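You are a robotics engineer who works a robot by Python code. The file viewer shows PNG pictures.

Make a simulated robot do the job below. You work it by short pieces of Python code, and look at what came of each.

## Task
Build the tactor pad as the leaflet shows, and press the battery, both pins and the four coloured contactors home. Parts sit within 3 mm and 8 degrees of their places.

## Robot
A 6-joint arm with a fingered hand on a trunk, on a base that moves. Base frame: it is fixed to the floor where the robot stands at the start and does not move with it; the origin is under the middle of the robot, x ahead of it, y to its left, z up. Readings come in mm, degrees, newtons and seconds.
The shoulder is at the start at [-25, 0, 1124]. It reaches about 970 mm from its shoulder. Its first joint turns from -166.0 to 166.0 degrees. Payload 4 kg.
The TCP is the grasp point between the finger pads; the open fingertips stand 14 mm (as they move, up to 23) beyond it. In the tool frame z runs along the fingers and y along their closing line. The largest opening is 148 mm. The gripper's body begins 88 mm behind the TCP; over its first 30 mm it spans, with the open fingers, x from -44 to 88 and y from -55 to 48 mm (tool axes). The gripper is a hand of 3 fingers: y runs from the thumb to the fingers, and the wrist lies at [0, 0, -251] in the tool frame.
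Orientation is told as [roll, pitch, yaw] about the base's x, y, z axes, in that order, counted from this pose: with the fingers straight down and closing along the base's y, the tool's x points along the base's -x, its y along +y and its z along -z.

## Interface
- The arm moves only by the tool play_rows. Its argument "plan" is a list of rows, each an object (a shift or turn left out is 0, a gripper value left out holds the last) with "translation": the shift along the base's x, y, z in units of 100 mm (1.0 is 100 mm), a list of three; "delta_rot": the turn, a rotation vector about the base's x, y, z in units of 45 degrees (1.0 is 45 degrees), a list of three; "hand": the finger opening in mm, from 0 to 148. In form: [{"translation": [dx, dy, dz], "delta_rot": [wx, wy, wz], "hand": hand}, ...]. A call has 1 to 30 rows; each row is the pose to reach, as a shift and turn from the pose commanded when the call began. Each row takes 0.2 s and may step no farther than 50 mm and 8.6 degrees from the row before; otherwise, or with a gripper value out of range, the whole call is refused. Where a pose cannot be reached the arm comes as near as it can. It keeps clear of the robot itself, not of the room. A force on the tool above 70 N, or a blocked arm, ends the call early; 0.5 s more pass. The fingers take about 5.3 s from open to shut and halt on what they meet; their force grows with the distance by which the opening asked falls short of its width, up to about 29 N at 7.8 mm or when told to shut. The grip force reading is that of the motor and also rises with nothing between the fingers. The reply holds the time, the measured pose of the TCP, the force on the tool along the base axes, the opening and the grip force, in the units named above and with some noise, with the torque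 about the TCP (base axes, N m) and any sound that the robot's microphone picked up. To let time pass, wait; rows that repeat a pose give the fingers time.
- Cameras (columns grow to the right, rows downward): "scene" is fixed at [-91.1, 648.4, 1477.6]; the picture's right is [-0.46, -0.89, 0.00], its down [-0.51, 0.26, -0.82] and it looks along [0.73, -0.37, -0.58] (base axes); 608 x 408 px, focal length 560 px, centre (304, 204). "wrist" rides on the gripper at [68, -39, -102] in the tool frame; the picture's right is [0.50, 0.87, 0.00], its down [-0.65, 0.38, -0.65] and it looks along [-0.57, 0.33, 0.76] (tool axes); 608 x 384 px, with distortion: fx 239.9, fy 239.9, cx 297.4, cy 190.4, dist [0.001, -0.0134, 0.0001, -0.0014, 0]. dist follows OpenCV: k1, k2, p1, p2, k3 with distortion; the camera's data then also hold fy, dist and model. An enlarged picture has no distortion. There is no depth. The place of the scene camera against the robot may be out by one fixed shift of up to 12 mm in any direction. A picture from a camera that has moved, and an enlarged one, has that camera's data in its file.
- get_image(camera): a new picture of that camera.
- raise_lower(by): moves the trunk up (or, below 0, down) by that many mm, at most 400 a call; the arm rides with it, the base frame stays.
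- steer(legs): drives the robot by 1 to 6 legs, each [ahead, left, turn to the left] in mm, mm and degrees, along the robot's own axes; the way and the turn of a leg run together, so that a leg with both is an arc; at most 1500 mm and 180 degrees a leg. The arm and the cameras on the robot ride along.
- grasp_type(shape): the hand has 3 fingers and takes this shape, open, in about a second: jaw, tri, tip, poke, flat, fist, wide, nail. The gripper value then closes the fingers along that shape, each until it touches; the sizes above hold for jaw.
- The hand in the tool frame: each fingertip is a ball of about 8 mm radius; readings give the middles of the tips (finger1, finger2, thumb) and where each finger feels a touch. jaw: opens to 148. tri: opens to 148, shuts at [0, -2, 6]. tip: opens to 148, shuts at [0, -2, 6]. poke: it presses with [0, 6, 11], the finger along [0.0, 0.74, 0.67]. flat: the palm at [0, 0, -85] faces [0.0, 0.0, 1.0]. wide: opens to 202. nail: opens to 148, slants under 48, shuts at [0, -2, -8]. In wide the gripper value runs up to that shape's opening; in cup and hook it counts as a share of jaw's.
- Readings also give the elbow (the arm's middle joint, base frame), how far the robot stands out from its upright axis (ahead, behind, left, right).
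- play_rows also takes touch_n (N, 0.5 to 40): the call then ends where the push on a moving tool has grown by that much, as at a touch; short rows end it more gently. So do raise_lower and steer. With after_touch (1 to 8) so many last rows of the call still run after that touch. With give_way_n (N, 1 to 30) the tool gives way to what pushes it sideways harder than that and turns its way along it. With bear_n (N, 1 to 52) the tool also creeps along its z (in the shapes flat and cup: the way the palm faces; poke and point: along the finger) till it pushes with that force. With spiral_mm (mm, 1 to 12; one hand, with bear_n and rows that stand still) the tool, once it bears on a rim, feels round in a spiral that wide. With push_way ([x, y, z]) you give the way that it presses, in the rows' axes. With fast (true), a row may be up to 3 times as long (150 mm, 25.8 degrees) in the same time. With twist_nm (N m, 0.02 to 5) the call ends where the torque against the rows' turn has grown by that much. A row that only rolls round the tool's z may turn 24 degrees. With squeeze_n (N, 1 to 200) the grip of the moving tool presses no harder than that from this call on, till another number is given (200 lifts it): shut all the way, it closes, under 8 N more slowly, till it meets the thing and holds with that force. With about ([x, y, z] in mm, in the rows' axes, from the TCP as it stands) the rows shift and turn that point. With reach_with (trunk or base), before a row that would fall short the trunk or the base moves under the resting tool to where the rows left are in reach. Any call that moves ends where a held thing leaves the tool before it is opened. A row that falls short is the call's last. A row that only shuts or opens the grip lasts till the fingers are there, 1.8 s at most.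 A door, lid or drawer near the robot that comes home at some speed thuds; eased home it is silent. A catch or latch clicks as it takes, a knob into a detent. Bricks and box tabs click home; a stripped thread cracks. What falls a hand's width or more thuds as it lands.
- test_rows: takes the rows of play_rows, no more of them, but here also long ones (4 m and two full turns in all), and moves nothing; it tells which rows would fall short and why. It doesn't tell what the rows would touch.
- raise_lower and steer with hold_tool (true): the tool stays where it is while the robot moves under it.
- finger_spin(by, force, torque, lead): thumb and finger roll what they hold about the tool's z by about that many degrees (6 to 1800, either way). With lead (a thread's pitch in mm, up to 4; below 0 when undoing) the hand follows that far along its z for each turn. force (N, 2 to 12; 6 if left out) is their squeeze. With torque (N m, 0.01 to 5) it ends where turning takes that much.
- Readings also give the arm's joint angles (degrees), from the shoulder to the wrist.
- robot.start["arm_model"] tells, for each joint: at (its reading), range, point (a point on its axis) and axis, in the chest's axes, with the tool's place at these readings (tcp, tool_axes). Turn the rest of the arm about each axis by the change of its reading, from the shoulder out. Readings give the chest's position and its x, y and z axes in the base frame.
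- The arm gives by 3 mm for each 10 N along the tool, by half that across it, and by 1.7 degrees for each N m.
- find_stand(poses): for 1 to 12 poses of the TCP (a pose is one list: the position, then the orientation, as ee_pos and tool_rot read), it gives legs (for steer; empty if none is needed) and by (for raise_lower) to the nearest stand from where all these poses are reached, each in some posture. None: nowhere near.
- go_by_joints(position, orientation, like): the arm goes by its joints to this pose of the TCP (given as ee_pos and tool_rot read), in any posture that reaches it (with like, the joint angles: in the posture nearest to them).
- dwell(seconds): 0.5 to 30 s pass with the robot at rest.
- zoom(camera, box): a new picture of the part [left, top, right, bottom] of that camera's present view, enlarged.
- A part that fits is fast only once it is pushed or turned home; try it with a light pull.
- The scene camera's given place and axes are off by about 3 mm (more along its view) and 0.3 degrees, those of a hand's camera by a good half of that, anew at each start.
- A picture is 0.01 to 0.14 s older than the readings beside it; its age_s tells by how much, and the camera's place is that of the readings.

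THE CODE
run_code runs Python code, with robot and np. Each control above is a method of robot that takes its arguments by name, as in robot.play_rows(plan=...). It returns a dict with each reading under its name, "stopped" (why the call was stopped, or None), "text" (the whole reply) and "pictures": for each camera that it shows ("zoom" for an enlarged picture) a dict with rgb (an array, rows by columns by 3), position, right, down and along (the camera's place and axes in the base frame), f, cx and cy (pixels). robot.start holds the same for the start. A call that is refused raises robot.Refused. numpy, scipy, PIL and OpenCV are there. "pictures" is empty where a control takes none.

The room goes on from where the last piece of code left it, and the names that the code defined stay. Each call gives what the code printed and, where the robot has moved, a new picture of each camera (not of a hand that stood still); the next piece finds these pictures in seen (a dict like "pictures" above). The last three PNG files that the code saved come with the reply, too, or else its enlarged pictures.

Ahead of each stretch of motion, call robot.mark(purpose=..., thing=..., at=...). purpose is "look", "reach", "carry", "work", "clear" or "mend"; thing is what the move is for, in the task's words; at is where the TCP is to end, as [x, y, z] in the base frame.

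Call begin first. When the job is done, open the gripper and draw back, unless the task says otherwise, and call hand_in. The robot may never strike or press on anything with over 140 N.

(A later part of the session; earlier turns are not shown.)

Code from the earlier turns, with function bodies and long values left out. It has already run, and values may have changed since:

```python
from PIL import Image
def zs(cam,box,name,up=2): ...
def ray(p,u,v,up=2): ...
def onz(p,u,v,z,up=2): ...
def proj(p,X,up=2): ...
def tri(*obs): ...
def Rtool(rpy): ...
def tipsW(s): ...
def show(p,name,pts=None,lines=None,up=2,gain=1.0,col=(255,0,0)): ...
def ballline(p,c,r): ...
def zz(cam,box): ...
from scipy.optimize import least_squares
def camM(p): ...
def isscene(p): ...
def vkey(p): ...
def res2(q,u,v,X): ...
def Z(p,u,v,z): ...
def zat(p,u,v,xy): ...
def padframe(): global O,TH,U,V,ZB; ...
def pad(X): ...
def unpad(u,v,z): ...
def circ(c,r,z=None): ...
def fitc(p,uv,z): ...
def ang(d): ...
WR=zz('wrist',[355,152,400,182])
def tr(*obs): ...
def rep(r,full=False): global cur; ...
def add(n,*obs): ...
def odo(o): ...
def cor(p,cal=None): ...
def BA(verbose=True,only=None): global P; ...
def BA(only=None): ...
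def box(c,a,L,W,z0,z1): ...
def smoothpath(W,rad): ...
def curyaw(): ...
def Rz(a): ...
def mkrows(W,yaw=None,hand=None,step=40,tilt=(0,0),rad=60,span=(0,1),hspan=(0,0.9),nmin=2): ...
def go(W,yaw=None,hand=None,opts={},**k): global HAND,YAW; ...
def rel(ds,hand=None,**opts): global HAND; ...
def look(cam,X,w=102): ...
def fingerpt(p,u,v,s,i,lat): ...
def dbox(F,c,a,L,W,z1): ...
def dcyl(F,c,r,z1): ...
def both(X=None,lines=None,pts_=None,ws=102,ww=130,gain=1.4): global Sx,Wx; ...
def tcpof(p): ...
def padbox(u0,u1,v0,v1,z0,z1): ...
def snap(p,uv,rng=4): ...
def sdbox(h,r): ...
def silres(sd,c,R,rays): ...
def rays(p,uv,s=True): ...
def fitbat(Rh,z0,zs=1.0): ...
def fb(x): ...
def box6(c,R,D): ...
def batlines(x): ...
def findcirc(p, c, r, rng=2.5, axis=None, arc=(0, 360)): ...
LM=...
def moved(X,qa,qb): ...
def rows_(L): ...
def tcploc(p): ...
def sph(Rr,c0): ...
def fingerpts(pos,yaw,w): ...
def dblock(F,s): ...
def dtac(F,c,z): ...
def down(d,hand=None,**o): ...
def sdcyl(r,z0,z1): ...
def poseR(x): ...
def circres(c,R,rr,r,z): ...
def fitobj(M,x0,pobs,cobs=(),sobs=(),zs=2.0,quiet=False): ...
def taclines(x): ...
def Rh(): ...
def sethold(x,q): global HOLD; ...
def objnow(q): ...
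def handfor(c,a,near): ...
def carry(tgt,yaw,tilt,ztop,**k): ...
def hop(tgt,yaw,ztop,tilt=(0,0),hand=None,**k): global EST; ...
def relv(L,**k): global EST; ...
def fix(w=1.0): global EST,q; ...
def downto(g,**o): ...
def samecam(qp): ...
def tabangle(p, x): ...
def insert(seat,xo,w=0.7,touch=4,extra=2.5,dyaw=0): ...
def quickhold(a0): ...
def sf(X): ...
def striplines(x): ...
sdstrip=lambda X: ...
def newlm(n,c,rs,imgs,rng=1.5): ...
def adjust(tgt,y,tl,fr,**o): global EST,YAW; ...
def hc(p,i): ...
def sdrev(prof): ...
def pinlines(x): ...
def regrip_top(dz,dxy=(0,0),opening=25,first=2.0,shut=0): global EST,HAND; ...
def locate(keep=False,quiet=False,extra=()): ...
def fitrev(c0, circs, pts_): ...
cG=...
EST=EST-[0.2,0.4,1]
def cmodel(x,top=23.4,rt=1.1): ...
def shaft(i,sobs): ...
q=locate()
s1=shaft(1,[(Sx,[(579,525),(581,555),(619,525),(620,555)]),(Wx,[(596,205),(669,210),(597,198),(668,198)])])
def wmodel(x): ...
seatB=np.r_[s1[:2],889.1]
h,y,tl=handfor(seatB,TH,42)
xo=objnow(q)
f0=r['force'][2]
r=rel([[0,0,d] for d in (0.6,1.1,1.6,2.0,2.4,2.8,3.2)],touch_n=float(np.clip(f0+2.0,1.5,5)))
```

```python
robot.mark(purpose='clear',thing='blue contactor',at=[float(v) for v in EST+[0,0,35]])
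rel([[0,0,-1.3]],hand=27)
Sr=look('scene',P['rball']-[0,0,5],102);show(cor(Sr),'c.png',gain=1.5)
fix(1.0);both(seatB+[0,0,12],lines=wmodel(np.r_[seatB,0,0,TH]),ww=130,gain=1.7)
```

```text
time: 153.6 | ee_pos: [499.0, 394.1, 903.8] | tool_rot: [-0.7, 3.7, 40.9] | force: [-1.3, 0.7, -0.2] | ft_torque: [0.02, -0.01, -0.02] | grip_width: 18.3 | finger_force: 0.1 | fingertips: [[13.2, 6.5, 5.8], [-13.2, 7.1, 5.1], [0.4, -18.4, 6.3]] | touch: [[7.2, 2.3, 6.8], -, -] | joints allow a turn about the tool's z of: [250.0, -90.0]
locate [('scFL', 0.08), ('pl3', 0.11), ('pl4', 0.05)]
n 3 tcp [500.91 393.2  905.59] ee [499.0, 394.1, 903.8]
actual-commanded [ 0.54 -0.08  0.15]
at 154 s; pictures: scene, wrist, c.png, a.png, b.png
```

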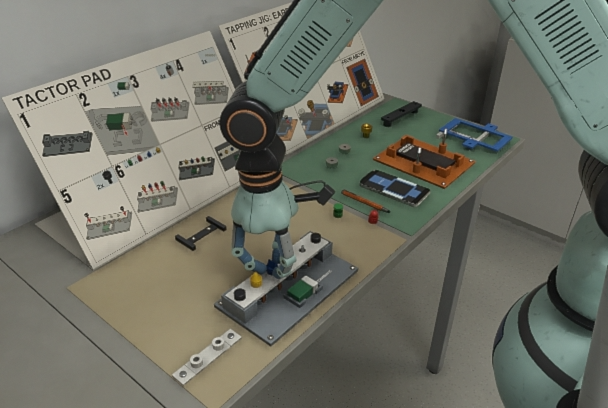

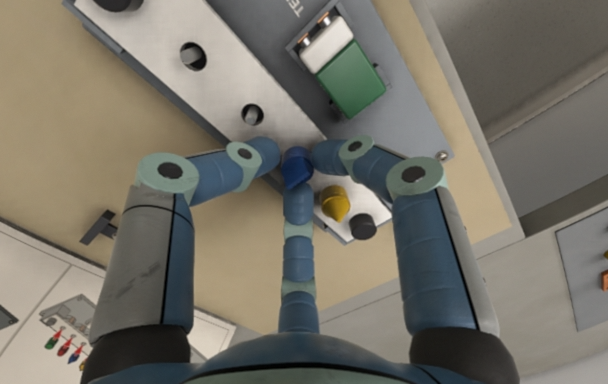

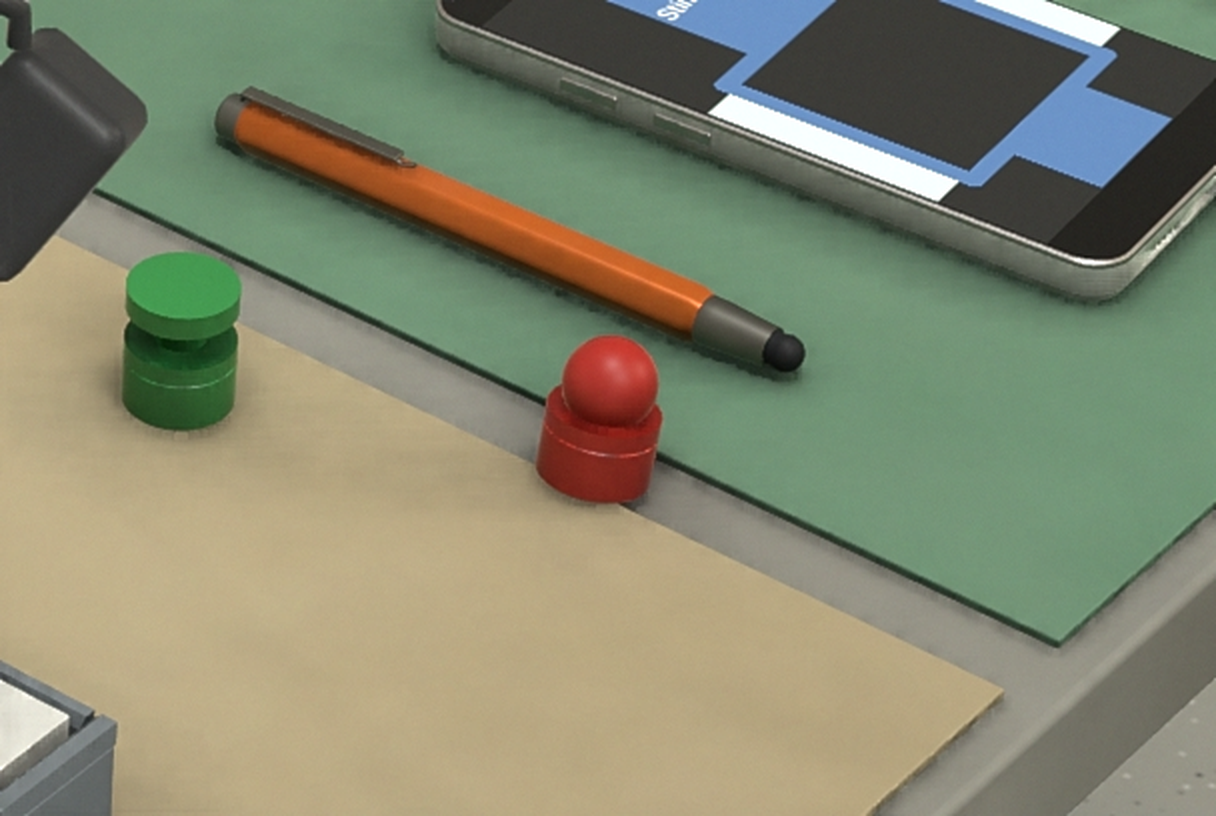

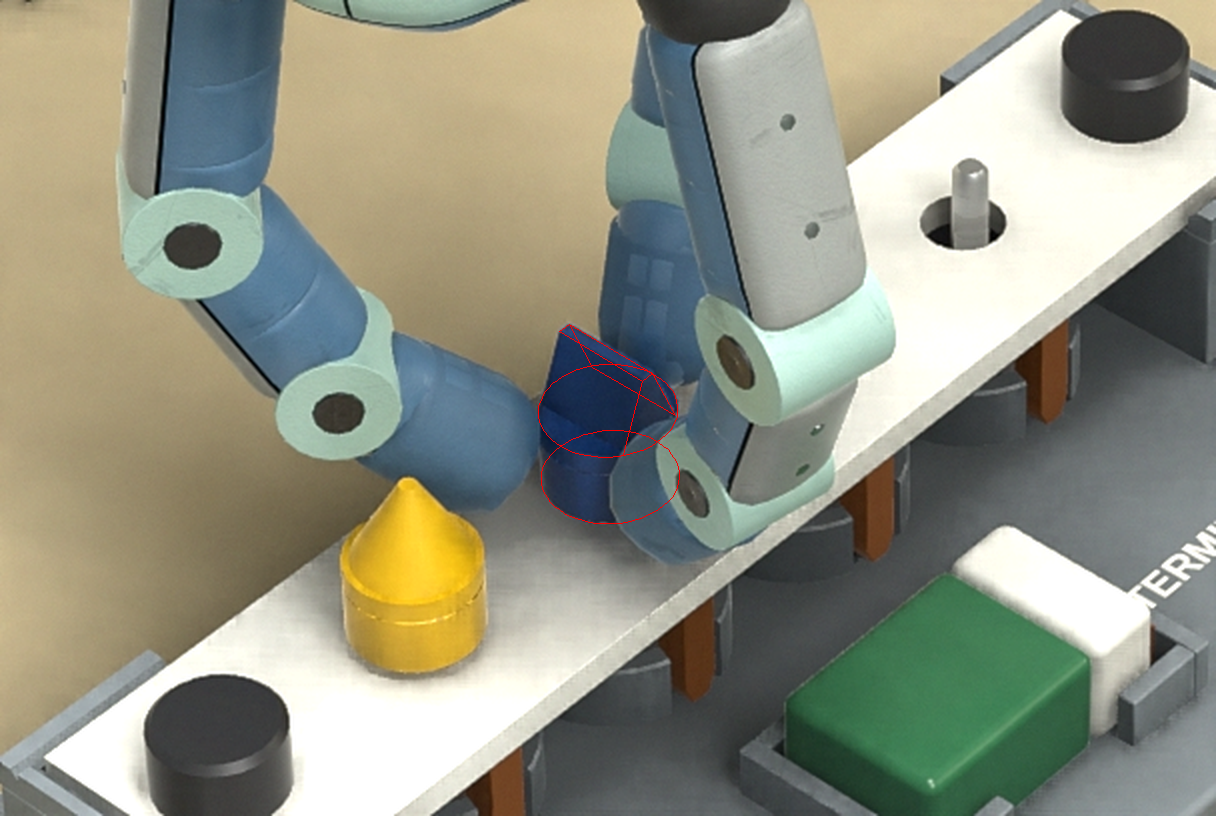

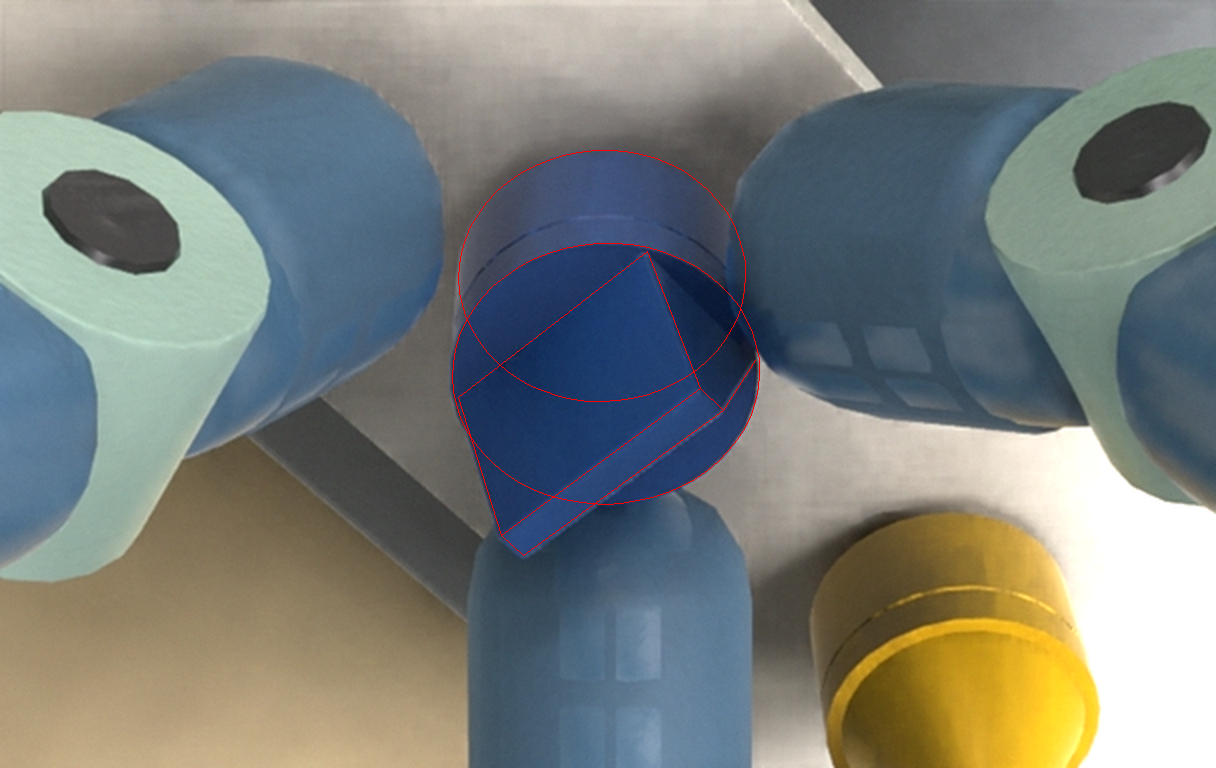

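```python
def sdball(zc,r): return lambda X:np.linalg.norm(X-np.array([0,0,zc]),axis=-1)-r
def fitred(x0,cobs,sobs,free=False,ball=(16.6,7.2)):
    cr=[(rays(p,uv),r_,z_) for p,uv,r_,z_ in cobs];sr=[rays(p,uv) for p,uv in sobs];x0=np.r_[x0[:5],ball]
    def f(dx):
        x=x0+dx-1;R=poseR(np.r_[x[:5],0]).as_matrix()
        return np.concatenate([circres(x[:3],R,*c) for c in cr]+[silres(sdball(x[5],x[6]),x[:3],R,rr) for rr in sr]+[(dx-1)*.12/np.array([20,20,3,10,10]+([5,5] if free else [.02,.05]))])/.12
    s=least_squares(f,np.ones(7),diff_step=1e-3,loss='soft_l1');x=x0+s.x-1;print(x,'sd',np.sqrt(np.diag(np.linalg.inv(s.jac.T@s.jac))),'max',np.abs(s.fun).max()*.12);return np.r_[x[:5],0],x[5:]
xR,BALL=fitred(np.r_[579,151,853,5,2,0],[(Sr,[(545,480),(565,495),(595,503),(625,501),(643,492)],9,0),(Sr,[(549,396),(661,412)],9,11.5),(WR,[(420,260),(470,224),(530,209),(590,219),(635,255)],9,0),(WR,[(401,420),(412,460),(668,420),(670,380)],9,11.5)],[(Sr,[(563,380),(575,351),(610,336),(645,351),(658,383)]),(WR,[(440,497),(480,537),(540,553),(600,537),(643,490)])],free=True)
pen=np.array([Z(Sr,*uv,857.5) for uv in [(783,352),(700,315),(235,120)]]);print(pen,[ang(p_-xR[:3]) for p_ in pen],[np.linalg.norm((p_-xR[:3])[:2]) for p_ in pen],ang(cG-xR[:3]),np.linalg.norm(cG-xR[:3]))
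```

```text
[579.16 152.82 851.69   9.11   2.27  16.38   7.38] sd [0.13 0.15 0.08 0.69 0.69 0.24 0.11] max 0.6019711812272686
[[585.69 112.93 857.5 ]
 [600.03 118.97 857.5 ]
 [681.47 156.49 857.5 ]] [-80.7, -58.3, 2.1] [np.float64(40.42285112622304), np.float64(39.76444388676586), np.float64(102.3793268793879)] 46.7 65.62679012442668
at 154 s; pictures: none, as the robot has not moved
```

```python
gR=np.r_[xR[:2]+1.0*np.array([np.cos(np.radians(112)),np.sin(np.radians(112))])-Rz(78).apply([-.3,-.8,0])[:2],867.2];print(gR)
robot.mark(purpose='reach',thing='red contactor',at=[float(v) for v in gR])
hop(gR+[0,0,27],78,950,hand=30,hspan=(0,0.5),span=(0.25,0.92),rad=25);fix(0.6)
def rmodel(x): return cmodel(x,BALL[0],BALL[1])
both(xR[:3]+[0,0,12],lines=rmodel(xR)[:2],ww=150,gain=1.6)
```

```text
[578.06 154.2  867.2 ]
14 rows; err [-0.35  1.99  0.49]
time: 157.0 | ee_pos: [575.8, 157.1, 892.9] | tool_rot: [0.3, 0.5, 78.1] | force: [-0.5, 1.1, 0.7] | ft_torque: [0.0, 0.01, -0.01] | grip_width: 29.7 | finger_force: 0.0 | fingertips: [[19.8, 10.6, 6.1], [-19.7, 11.3, 5.7], [0.4, -23.0, 5.7]] | joints allow a turn about the tool's z of: [320.0, -20.0]
locate [('scFR', 0.04)]
n 1 tcp [576.9  157.25 893.96] ee [575.8, 157.1, 892.9]
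actual-commanded [-1.16  3.04 -0.24]
at 157 s; pictures: scene, wrist, a.png, b.png
```

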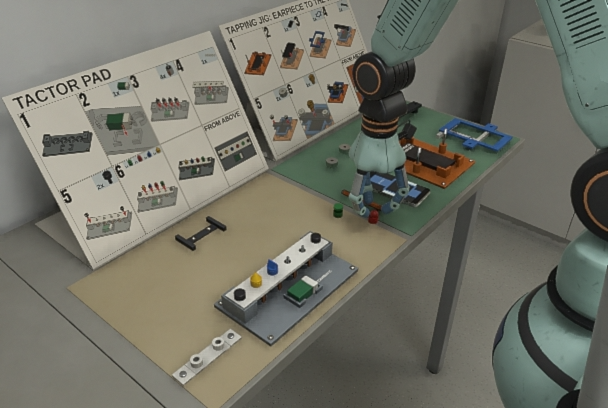

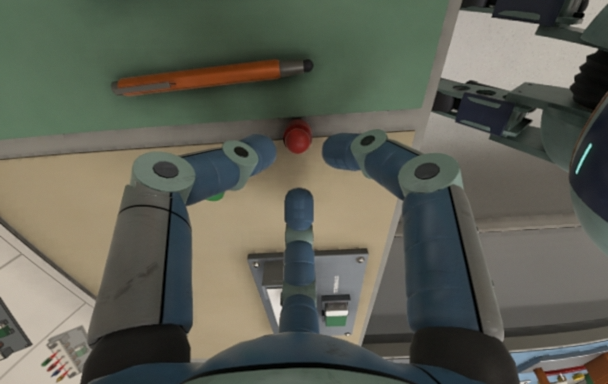

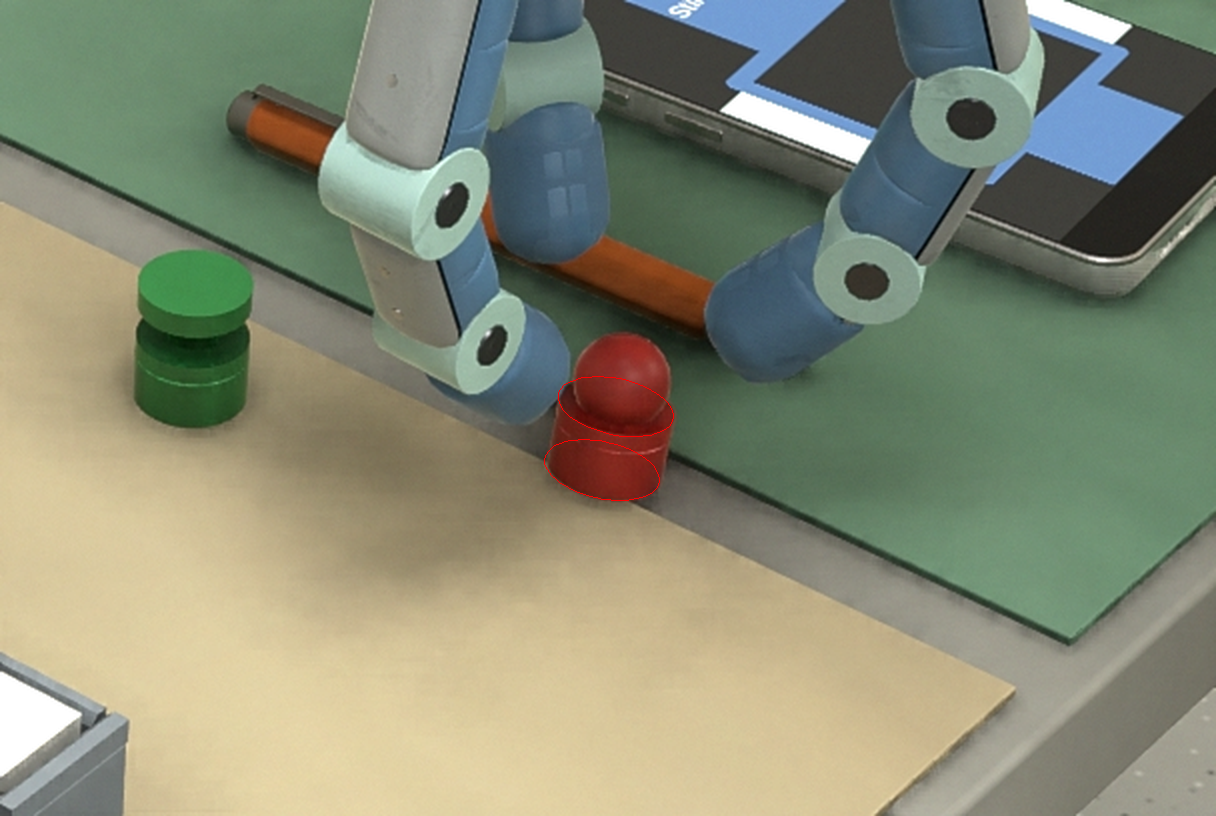

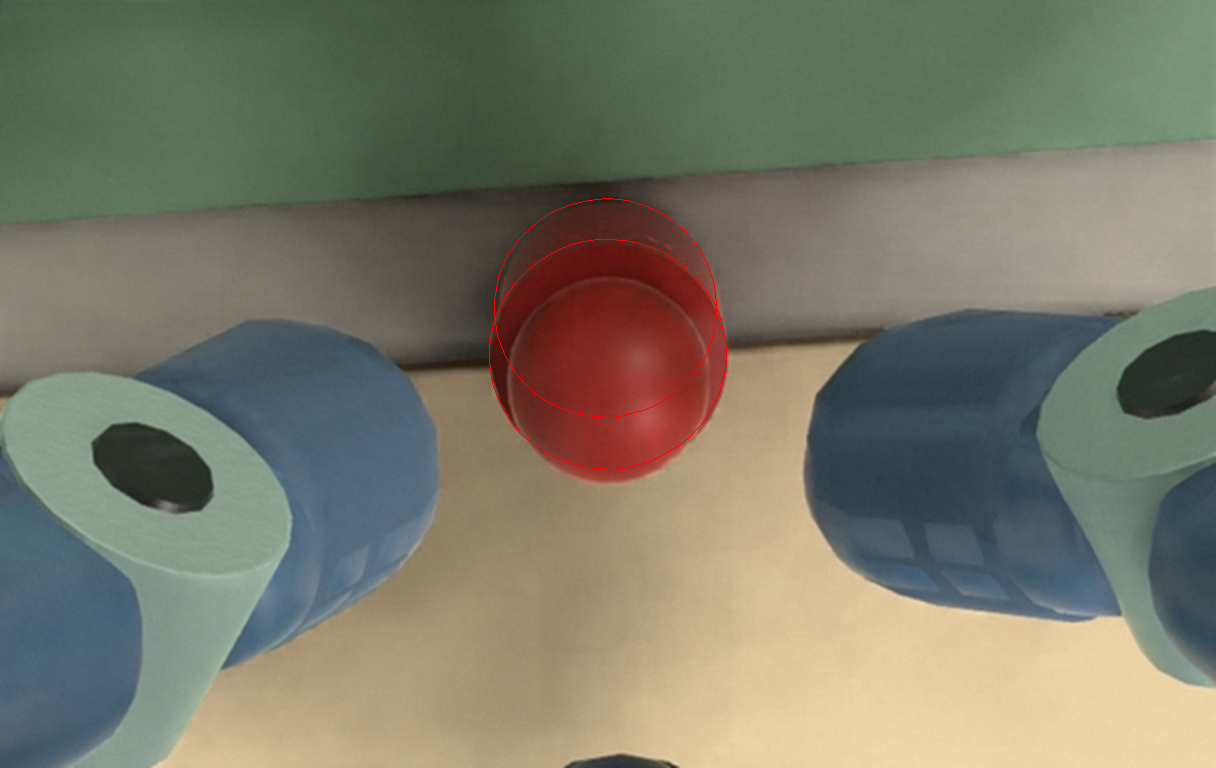

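```python
downto(gR+[0,-.3,-.6],touch_n=2.5);fix(1.0);print(q['tcp']-gR)
both(xR[:3]+[0,0,12],lines=rmodel(xR)[:2],ww=150,gain=1.6)
```

```text
time: 159.2 | ee_pos: [576.7, 154.4, 866.6] | tool_rot: [0.2, 0.4, 78.0] | force: [0.0, 0.2, 0.4] | ft_torque: [-0.04, 0.01, 0.0] | grip_width: 30.6 | finger_force: 0.1 | fingertips: [[19.8, 10.6, 6.1], [-20.8, 10.8, 5.6], [0.4, -23.0, 5.7]] | joints allow a turn about the tool's z of: [320.0, -20.0] | stopped in row 4: the force on the tool changed by as much as was asked; the commanded pose now lies on the row's line, as far along as the tool got
locate [('scFR', 0.05), ('gtop', 0.07)]
n 2 tcp [577.38 153.59 867.52] ee [576.7, 154.4, 866.6]
actual-commanded [-0.69 -0.32  0.92]
[-0.69 -0.62  0.32]
at 159 s; pictures: scene, wrist, a.png, b.png
```

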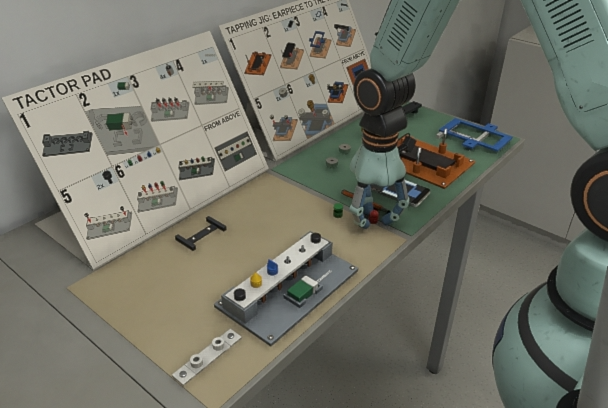

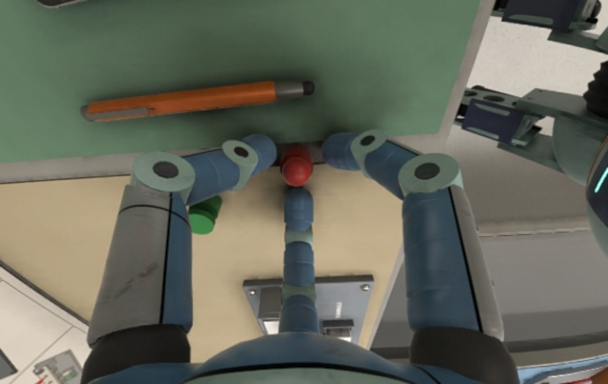

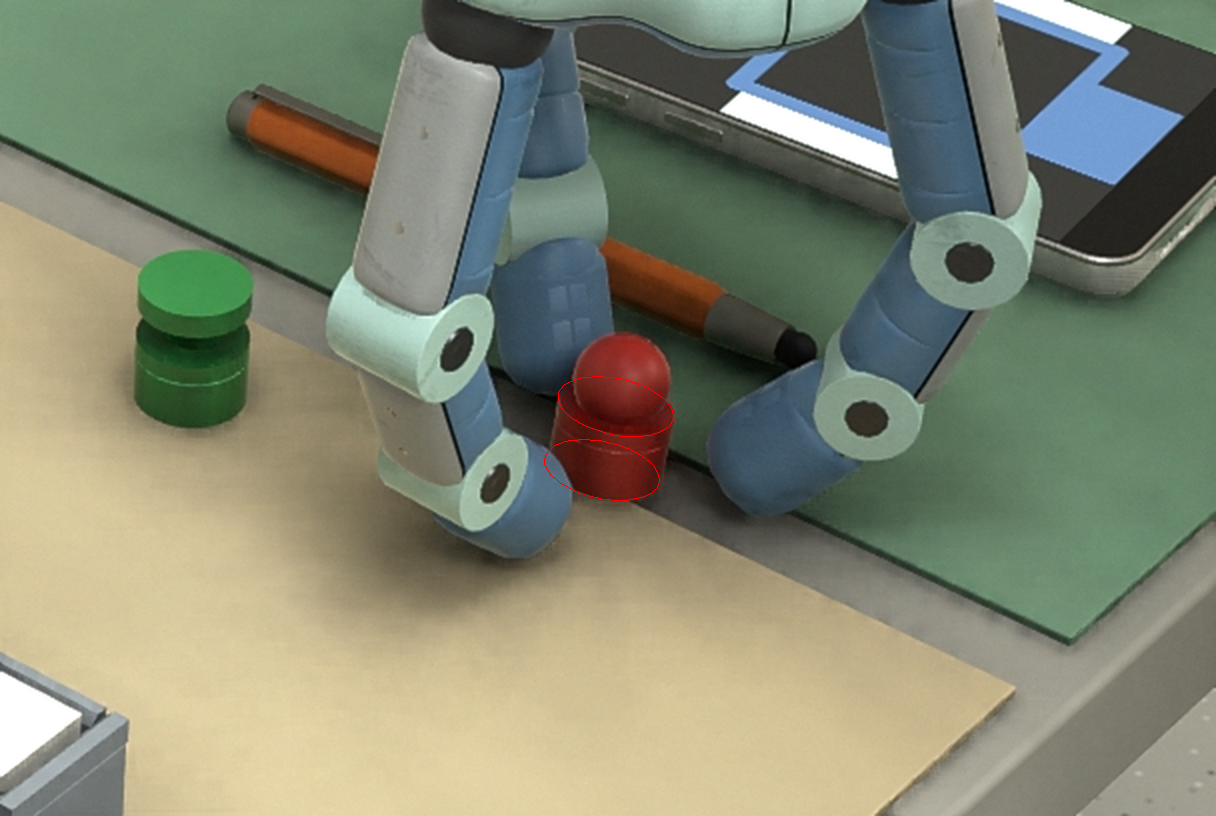

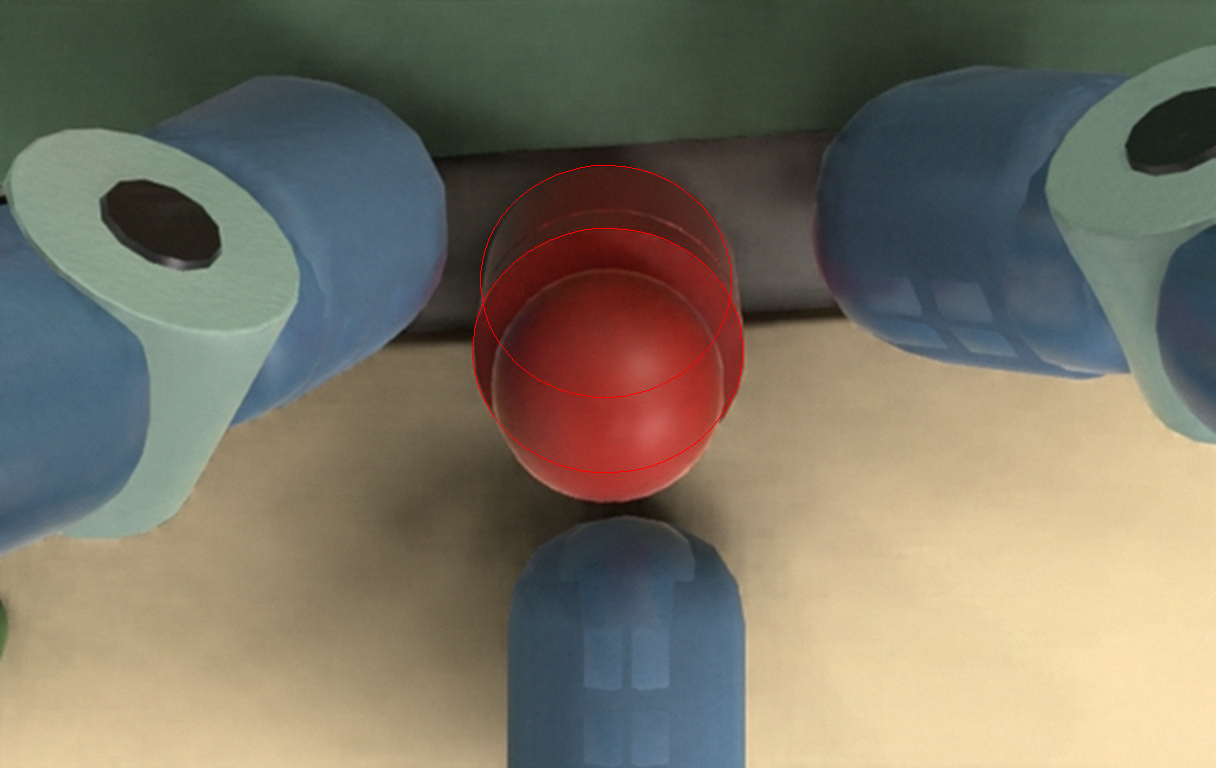

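```python
r=rel([[0.6,0.5,0],[0.6,0.5,0]],hand=8);fix(1.0)
both(xR[:3]+[0,0,12],ww=130,gain=1.9)
```

```text
time: 160.3 | ee_pos: [578.2, 153.6, 867.0] | tool_rot: [0.2, 0.4, 78.0] | force: [-0.2, 0.2, -1.0] | ft_torque: [-0.03, 0.01, 0.01] | grip_width: 19.6 | finger_force: 13.4 | fingertips: [[11.9, 6.7, 4.4], [-11.2, 6.4, 3.2], [0.0, -15.8, 5.3]] | touch: [[7.7, 4.0, 4.5], [-6.0, 3.4, 4.0], [1.1, -10.1, 4.7]] | joints allow a turn about the tool's z of: [320.0, -20.0]
locate [('scFR', 0.02)]
n 1 tcp [578.46 154.34 867.21] ee [578.2, 153.6, 867.0]
actual-commanded [ 1.09  0.75 -0.32]
at 160 s; pictures: scene, wrist, a.png, b.png
```

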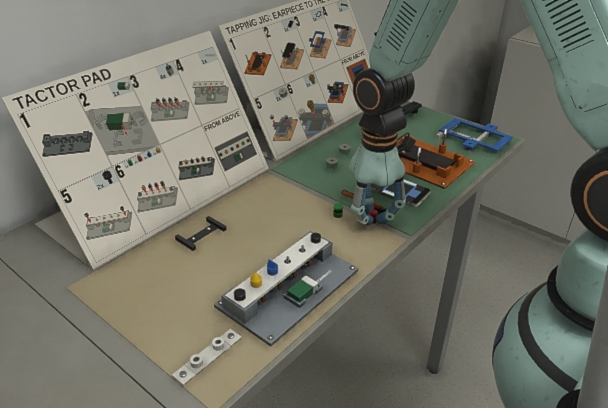

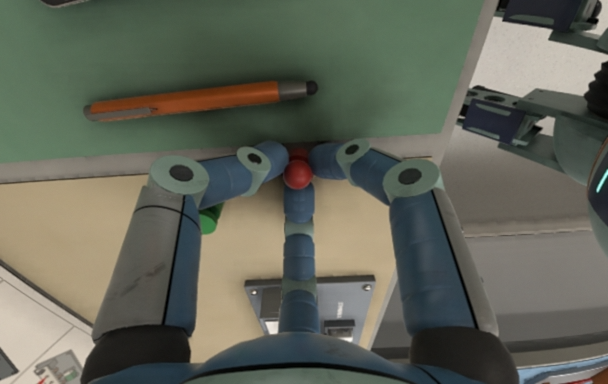

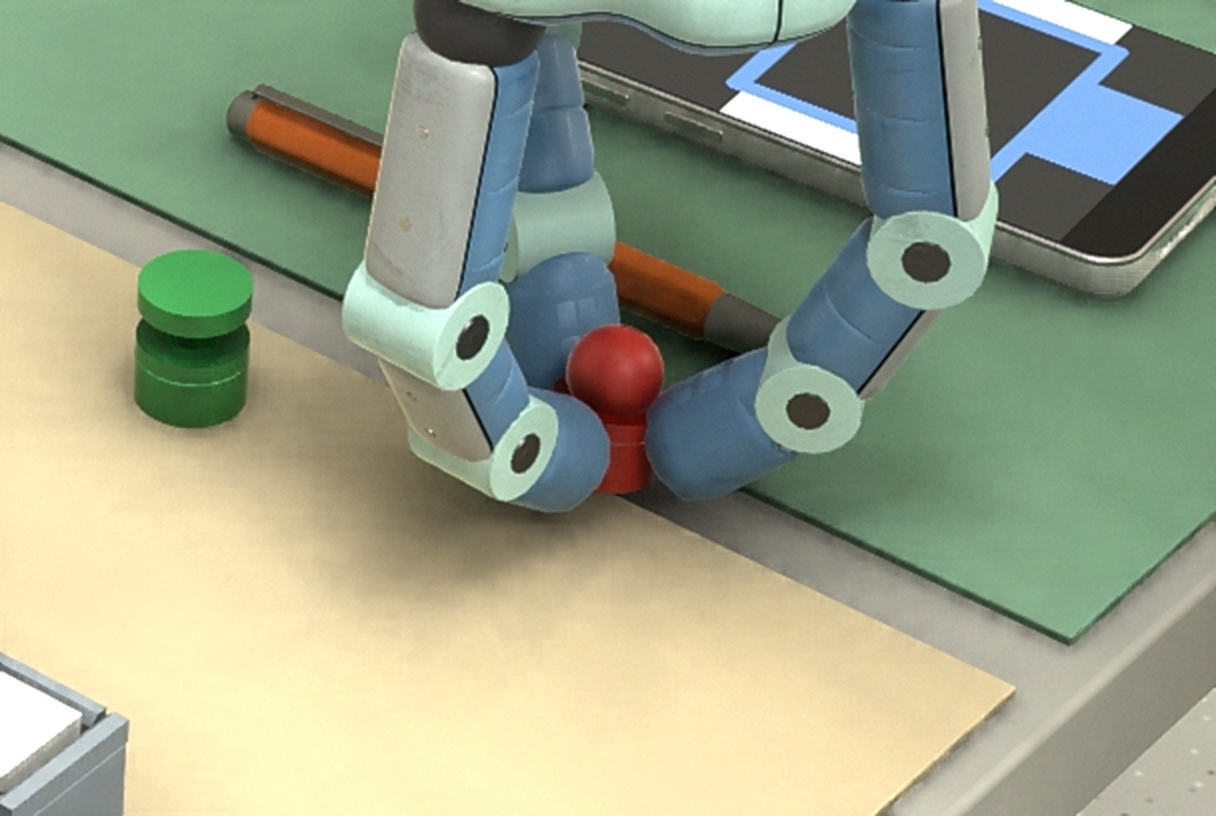

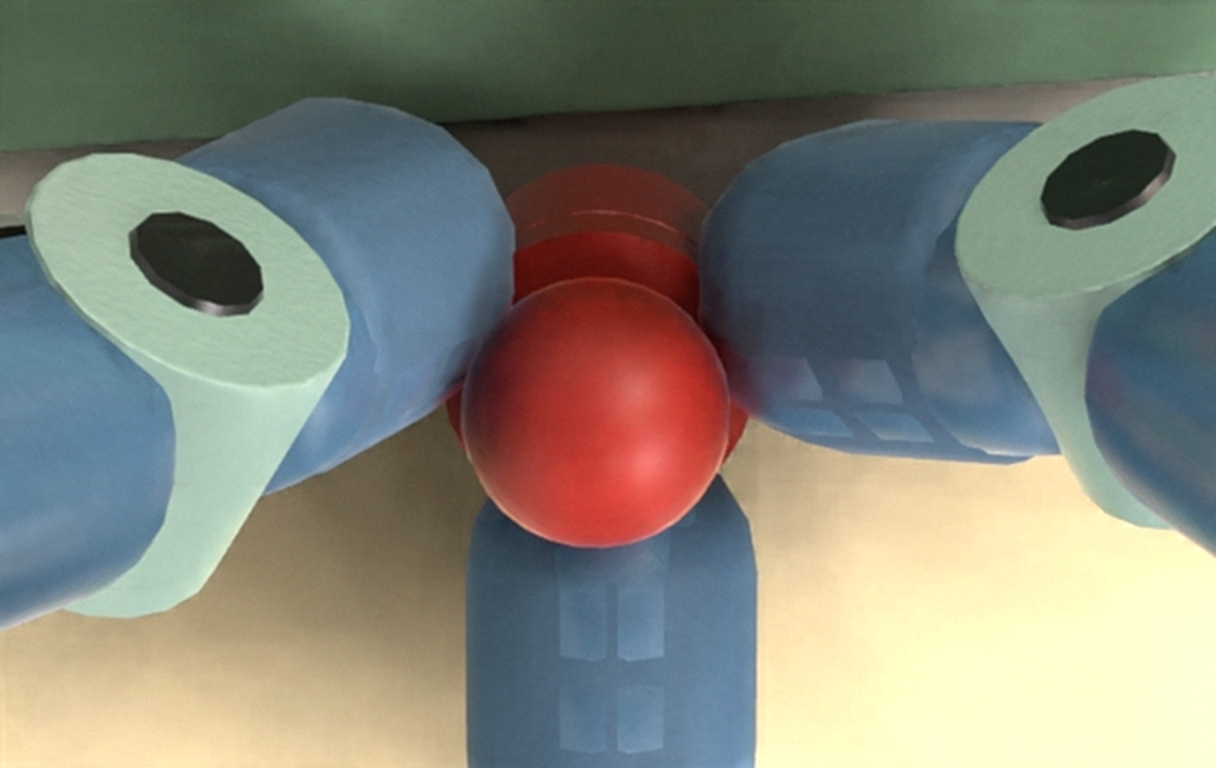

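```python
x,_=fitred(xR,[(Wx,[(525,187),(560,170),(600,164),(640,169),(685,190)],9,0),(Wx,[(450,415),(458,438),(744,425),(733,449)],9,11.5),(Wx,[(550,238),(600,230),(650,240)],9,11.5),(Sx,[(605,492),(620,493),(640,489)],9,0)],[(Wx,[(475,470),(510,517),(550,540),(600,548),(650,536),(700,500)]),(Sx,[(567,368),(580,339),(616,324),(650,339),(664,370)])],ball=BALL)
sethold(x,q);print(HOLD[0])
seatR=np.r_[P['tip2'][:2]+[-.2,0],889.1]
h,y,tl=handfor(seatR,-34,44);print(h,y,tl)
for p,n in ((Sx,'a.png'),(Wx,'b.png')): show(cor(p),n,lines=rmodel(x),gain=1.9)
```

```text
[578.96 154.27 853.26  10.81   4.76  16.37   7.39] sd [0.15 0.11 0.1  0.44 0.67 0.02 0.04] max 0.9143298758785708
[  0.13  -0.55 -13.94]
[514.32 361.94 902.69] 43.36674120527964 [-11.75   2.59]
at 160 s; pictures: a.png, b.png
```

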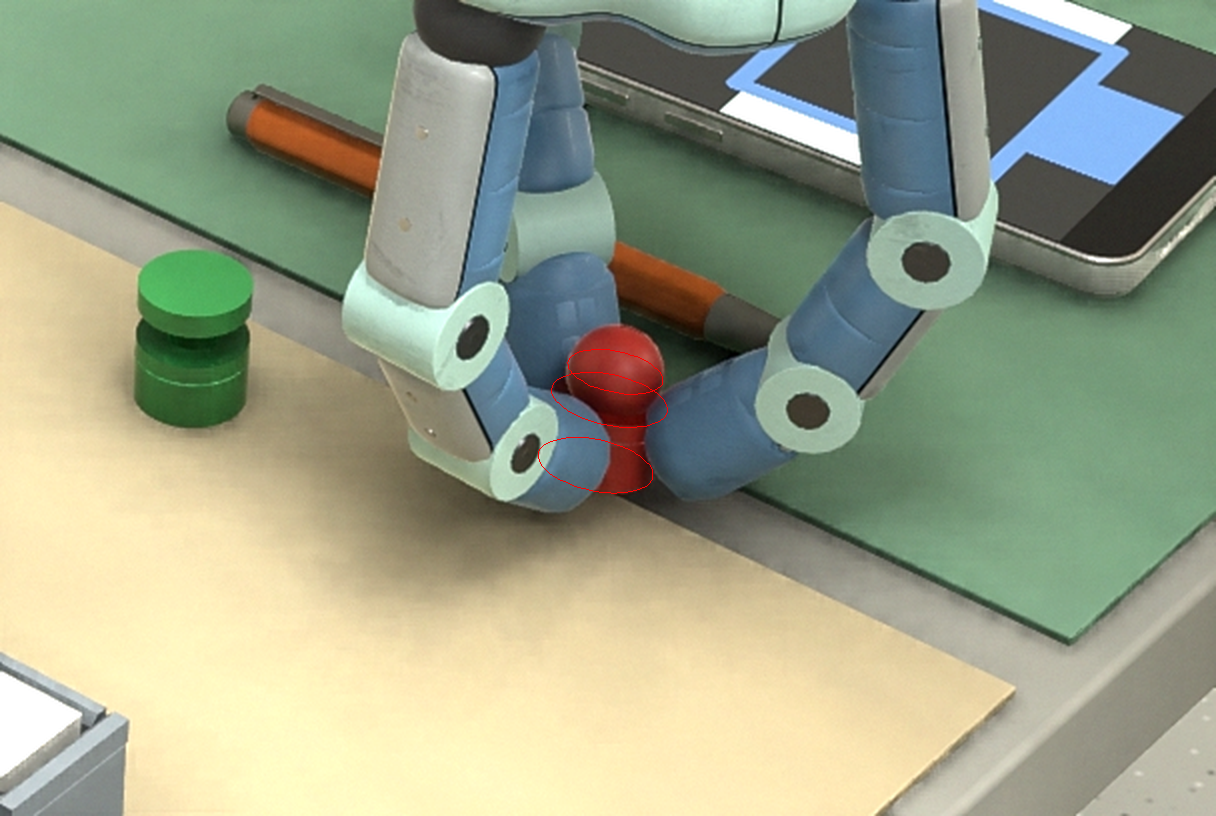

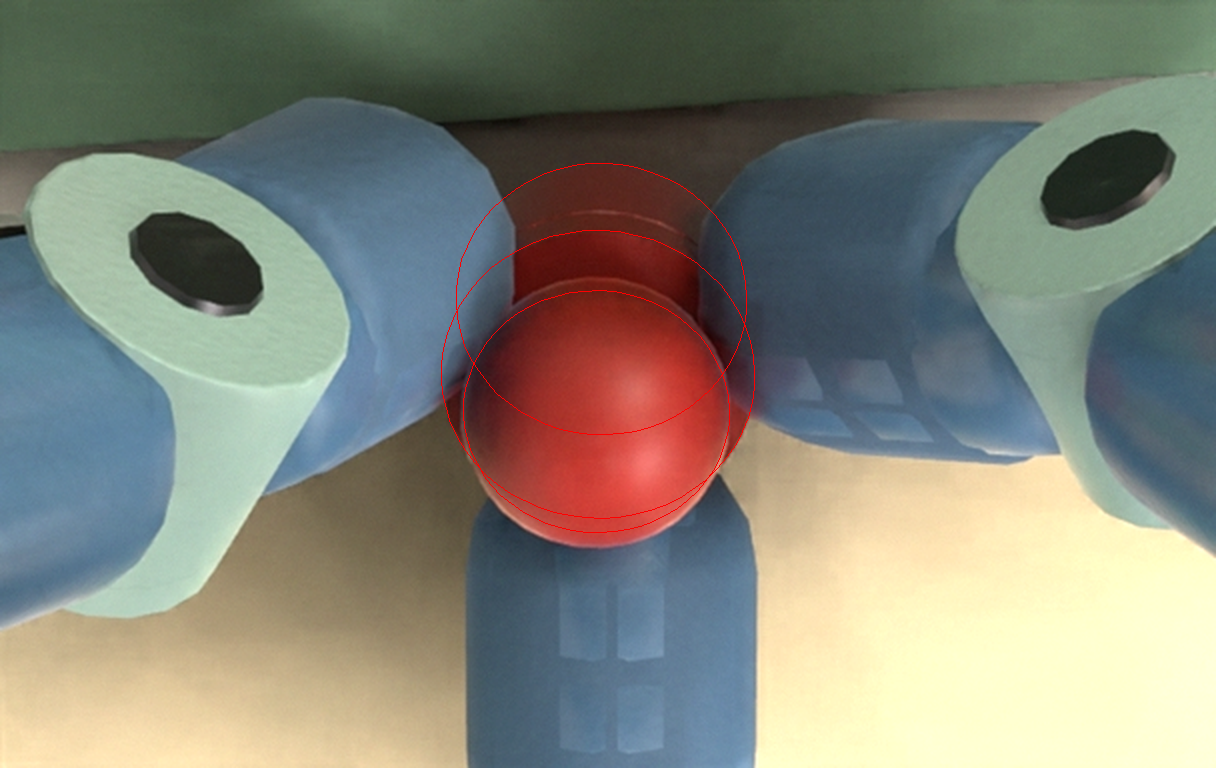

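```python
q=locate();both(xR[:3]+[0,0,12],ww=102,gain=2.3)
im=Image.open('a.png').crop((500,290,740,530)).resize((960,960),Image.LANCZOS);im.save('a.png')
```

```text
locate [('scFR', 0.02)]
n 1 tcp [578.46 154.35 867.22] ee [578.2, 153.6, 867.0]
at 160 s; pictures: b.png, a.png
```

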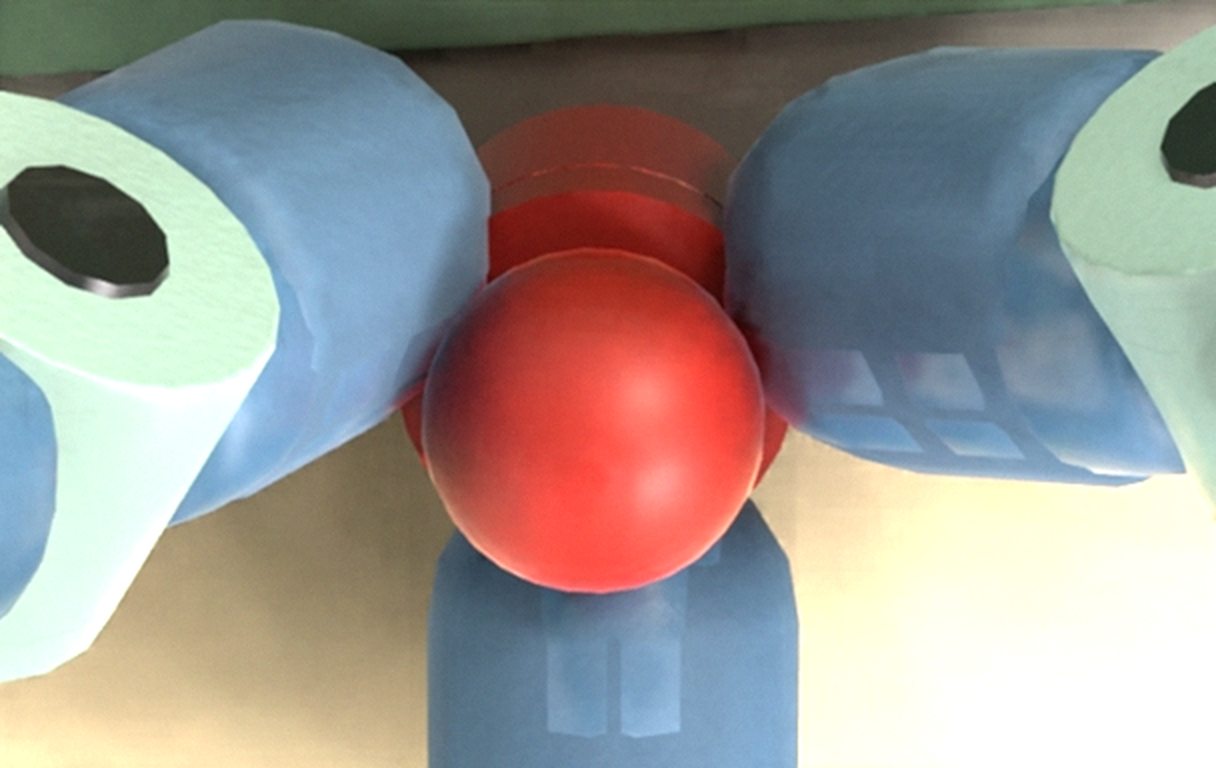

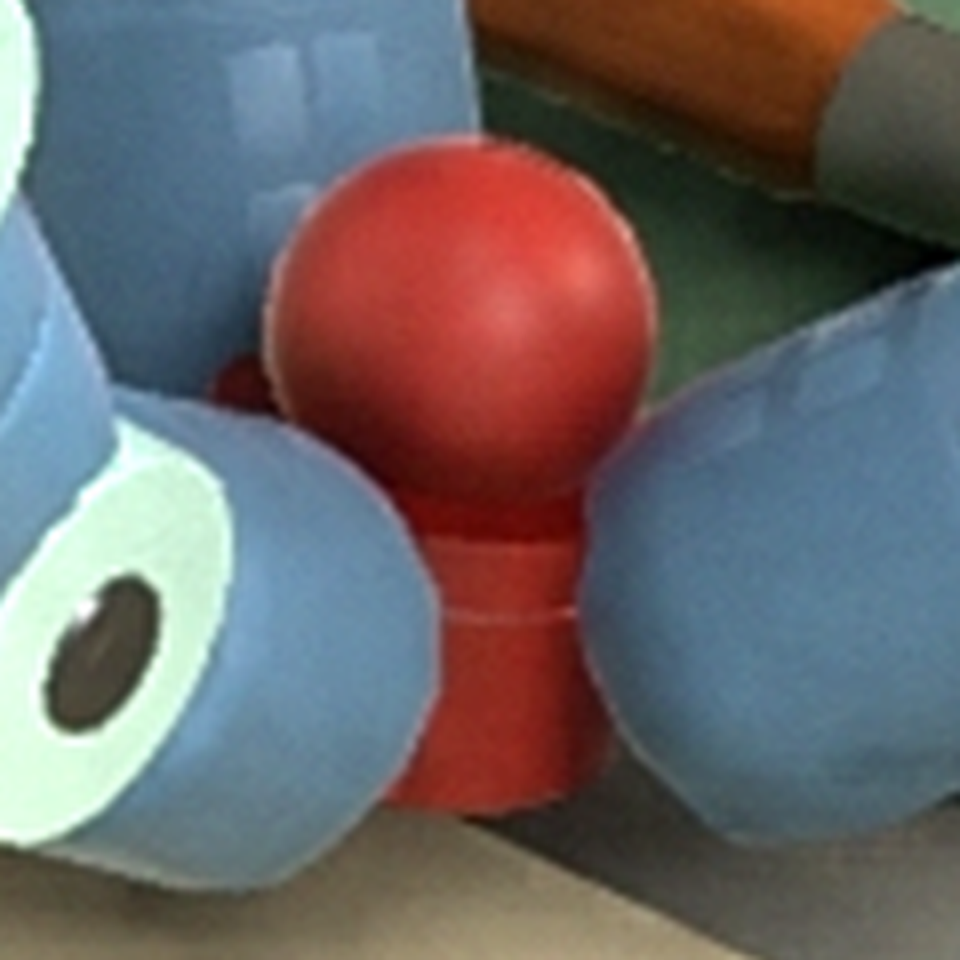

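```python
T=lambda L:[(500+u/4,290+v/4) for u,v in L]
x,_=fitred(x,[(Wx,[(495,137),(540,115),(600,104),(655,112),(710,138)],9,0),(Wx,[(405,422),(420,458),(783,436),(768,468),(510,211),(600,190),(690,212)],9,11.5),(Sx,T([(400,805),(480,815),(550,803)]),9,0),(Sx,T([(440,537),(500,542),(560,540),(213,385),(240,360)]),9,11.5)],[(Wx,[(440,497),(485,556),(540,584),(600,593),(665,578),(728,530)]),(Sx,T([(264,320),(320,192),(460,134),(600,192),(657,320)]))],ball=BALL)
sethold(x,q);h,y,tl=handfor(seatR,-32,45);print(h,y,tl)
assert np.hypot(*tl)<14
robot.mark(purpose='carry',thing='red contactor',at=[float(v) for v in h])
LM.pop('pl3',None)
hop(h+[0,0,16],y,945,tilt=tuple(tl));fix(0.6);xo=objnow(q);print(xo,seatR)
both(xo[:3]+[0,0,5],lines=[circ(P['pl3'],5.8)],ww=130,gain=1.8)
```

```text
[578.79 154.21 853.33  10.54   5.66  16.37   7.37] sd [0.13 0.1  0.08 0.45 0.55 0.02 0.04] max 1.238411819182727
[514.17 361.95 902.64] 45.32347460096642 [-12.08   1.28]
12 rows; err [ 0.39 -0.72 -1.63]
time: 163.2 | ee_pos: [514.3, 360.5, 916.8] | tool_rot: [-7.9, 9.4, 44.7] | force: [-0.7, -0.2, 0.6] | ft_torque: [0.02, 0.02, 0.01] | grip_width: 18.7 | finger_force: 13.6 | fingertips: [[12.4, 5.7, 5.2], [-11.4, 4.4, 3.3], [0.0, -15.8, 5.3]] | touch: [[9.5, 1.8, 5.4], [-5.7, 1.8, 3.5], [1.8, -10.9, 5.6]] | joints allow a turn about the tool's z of: [240.0, -90.0]
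locate [('pl4', 0.03)]
n 1 tcp [515.4  360.46 917.1 ] ee [514.3, 360.5, 916.8]
actual-commanded [ 1.23 -1.5  -1.54]
[515.46 357.26 903.57  -0.14  -0.28 -32.6 ] [514.19 358.79 889.1 ]
at 163 s; pictures: scene, wrist, a.png, b.png
```

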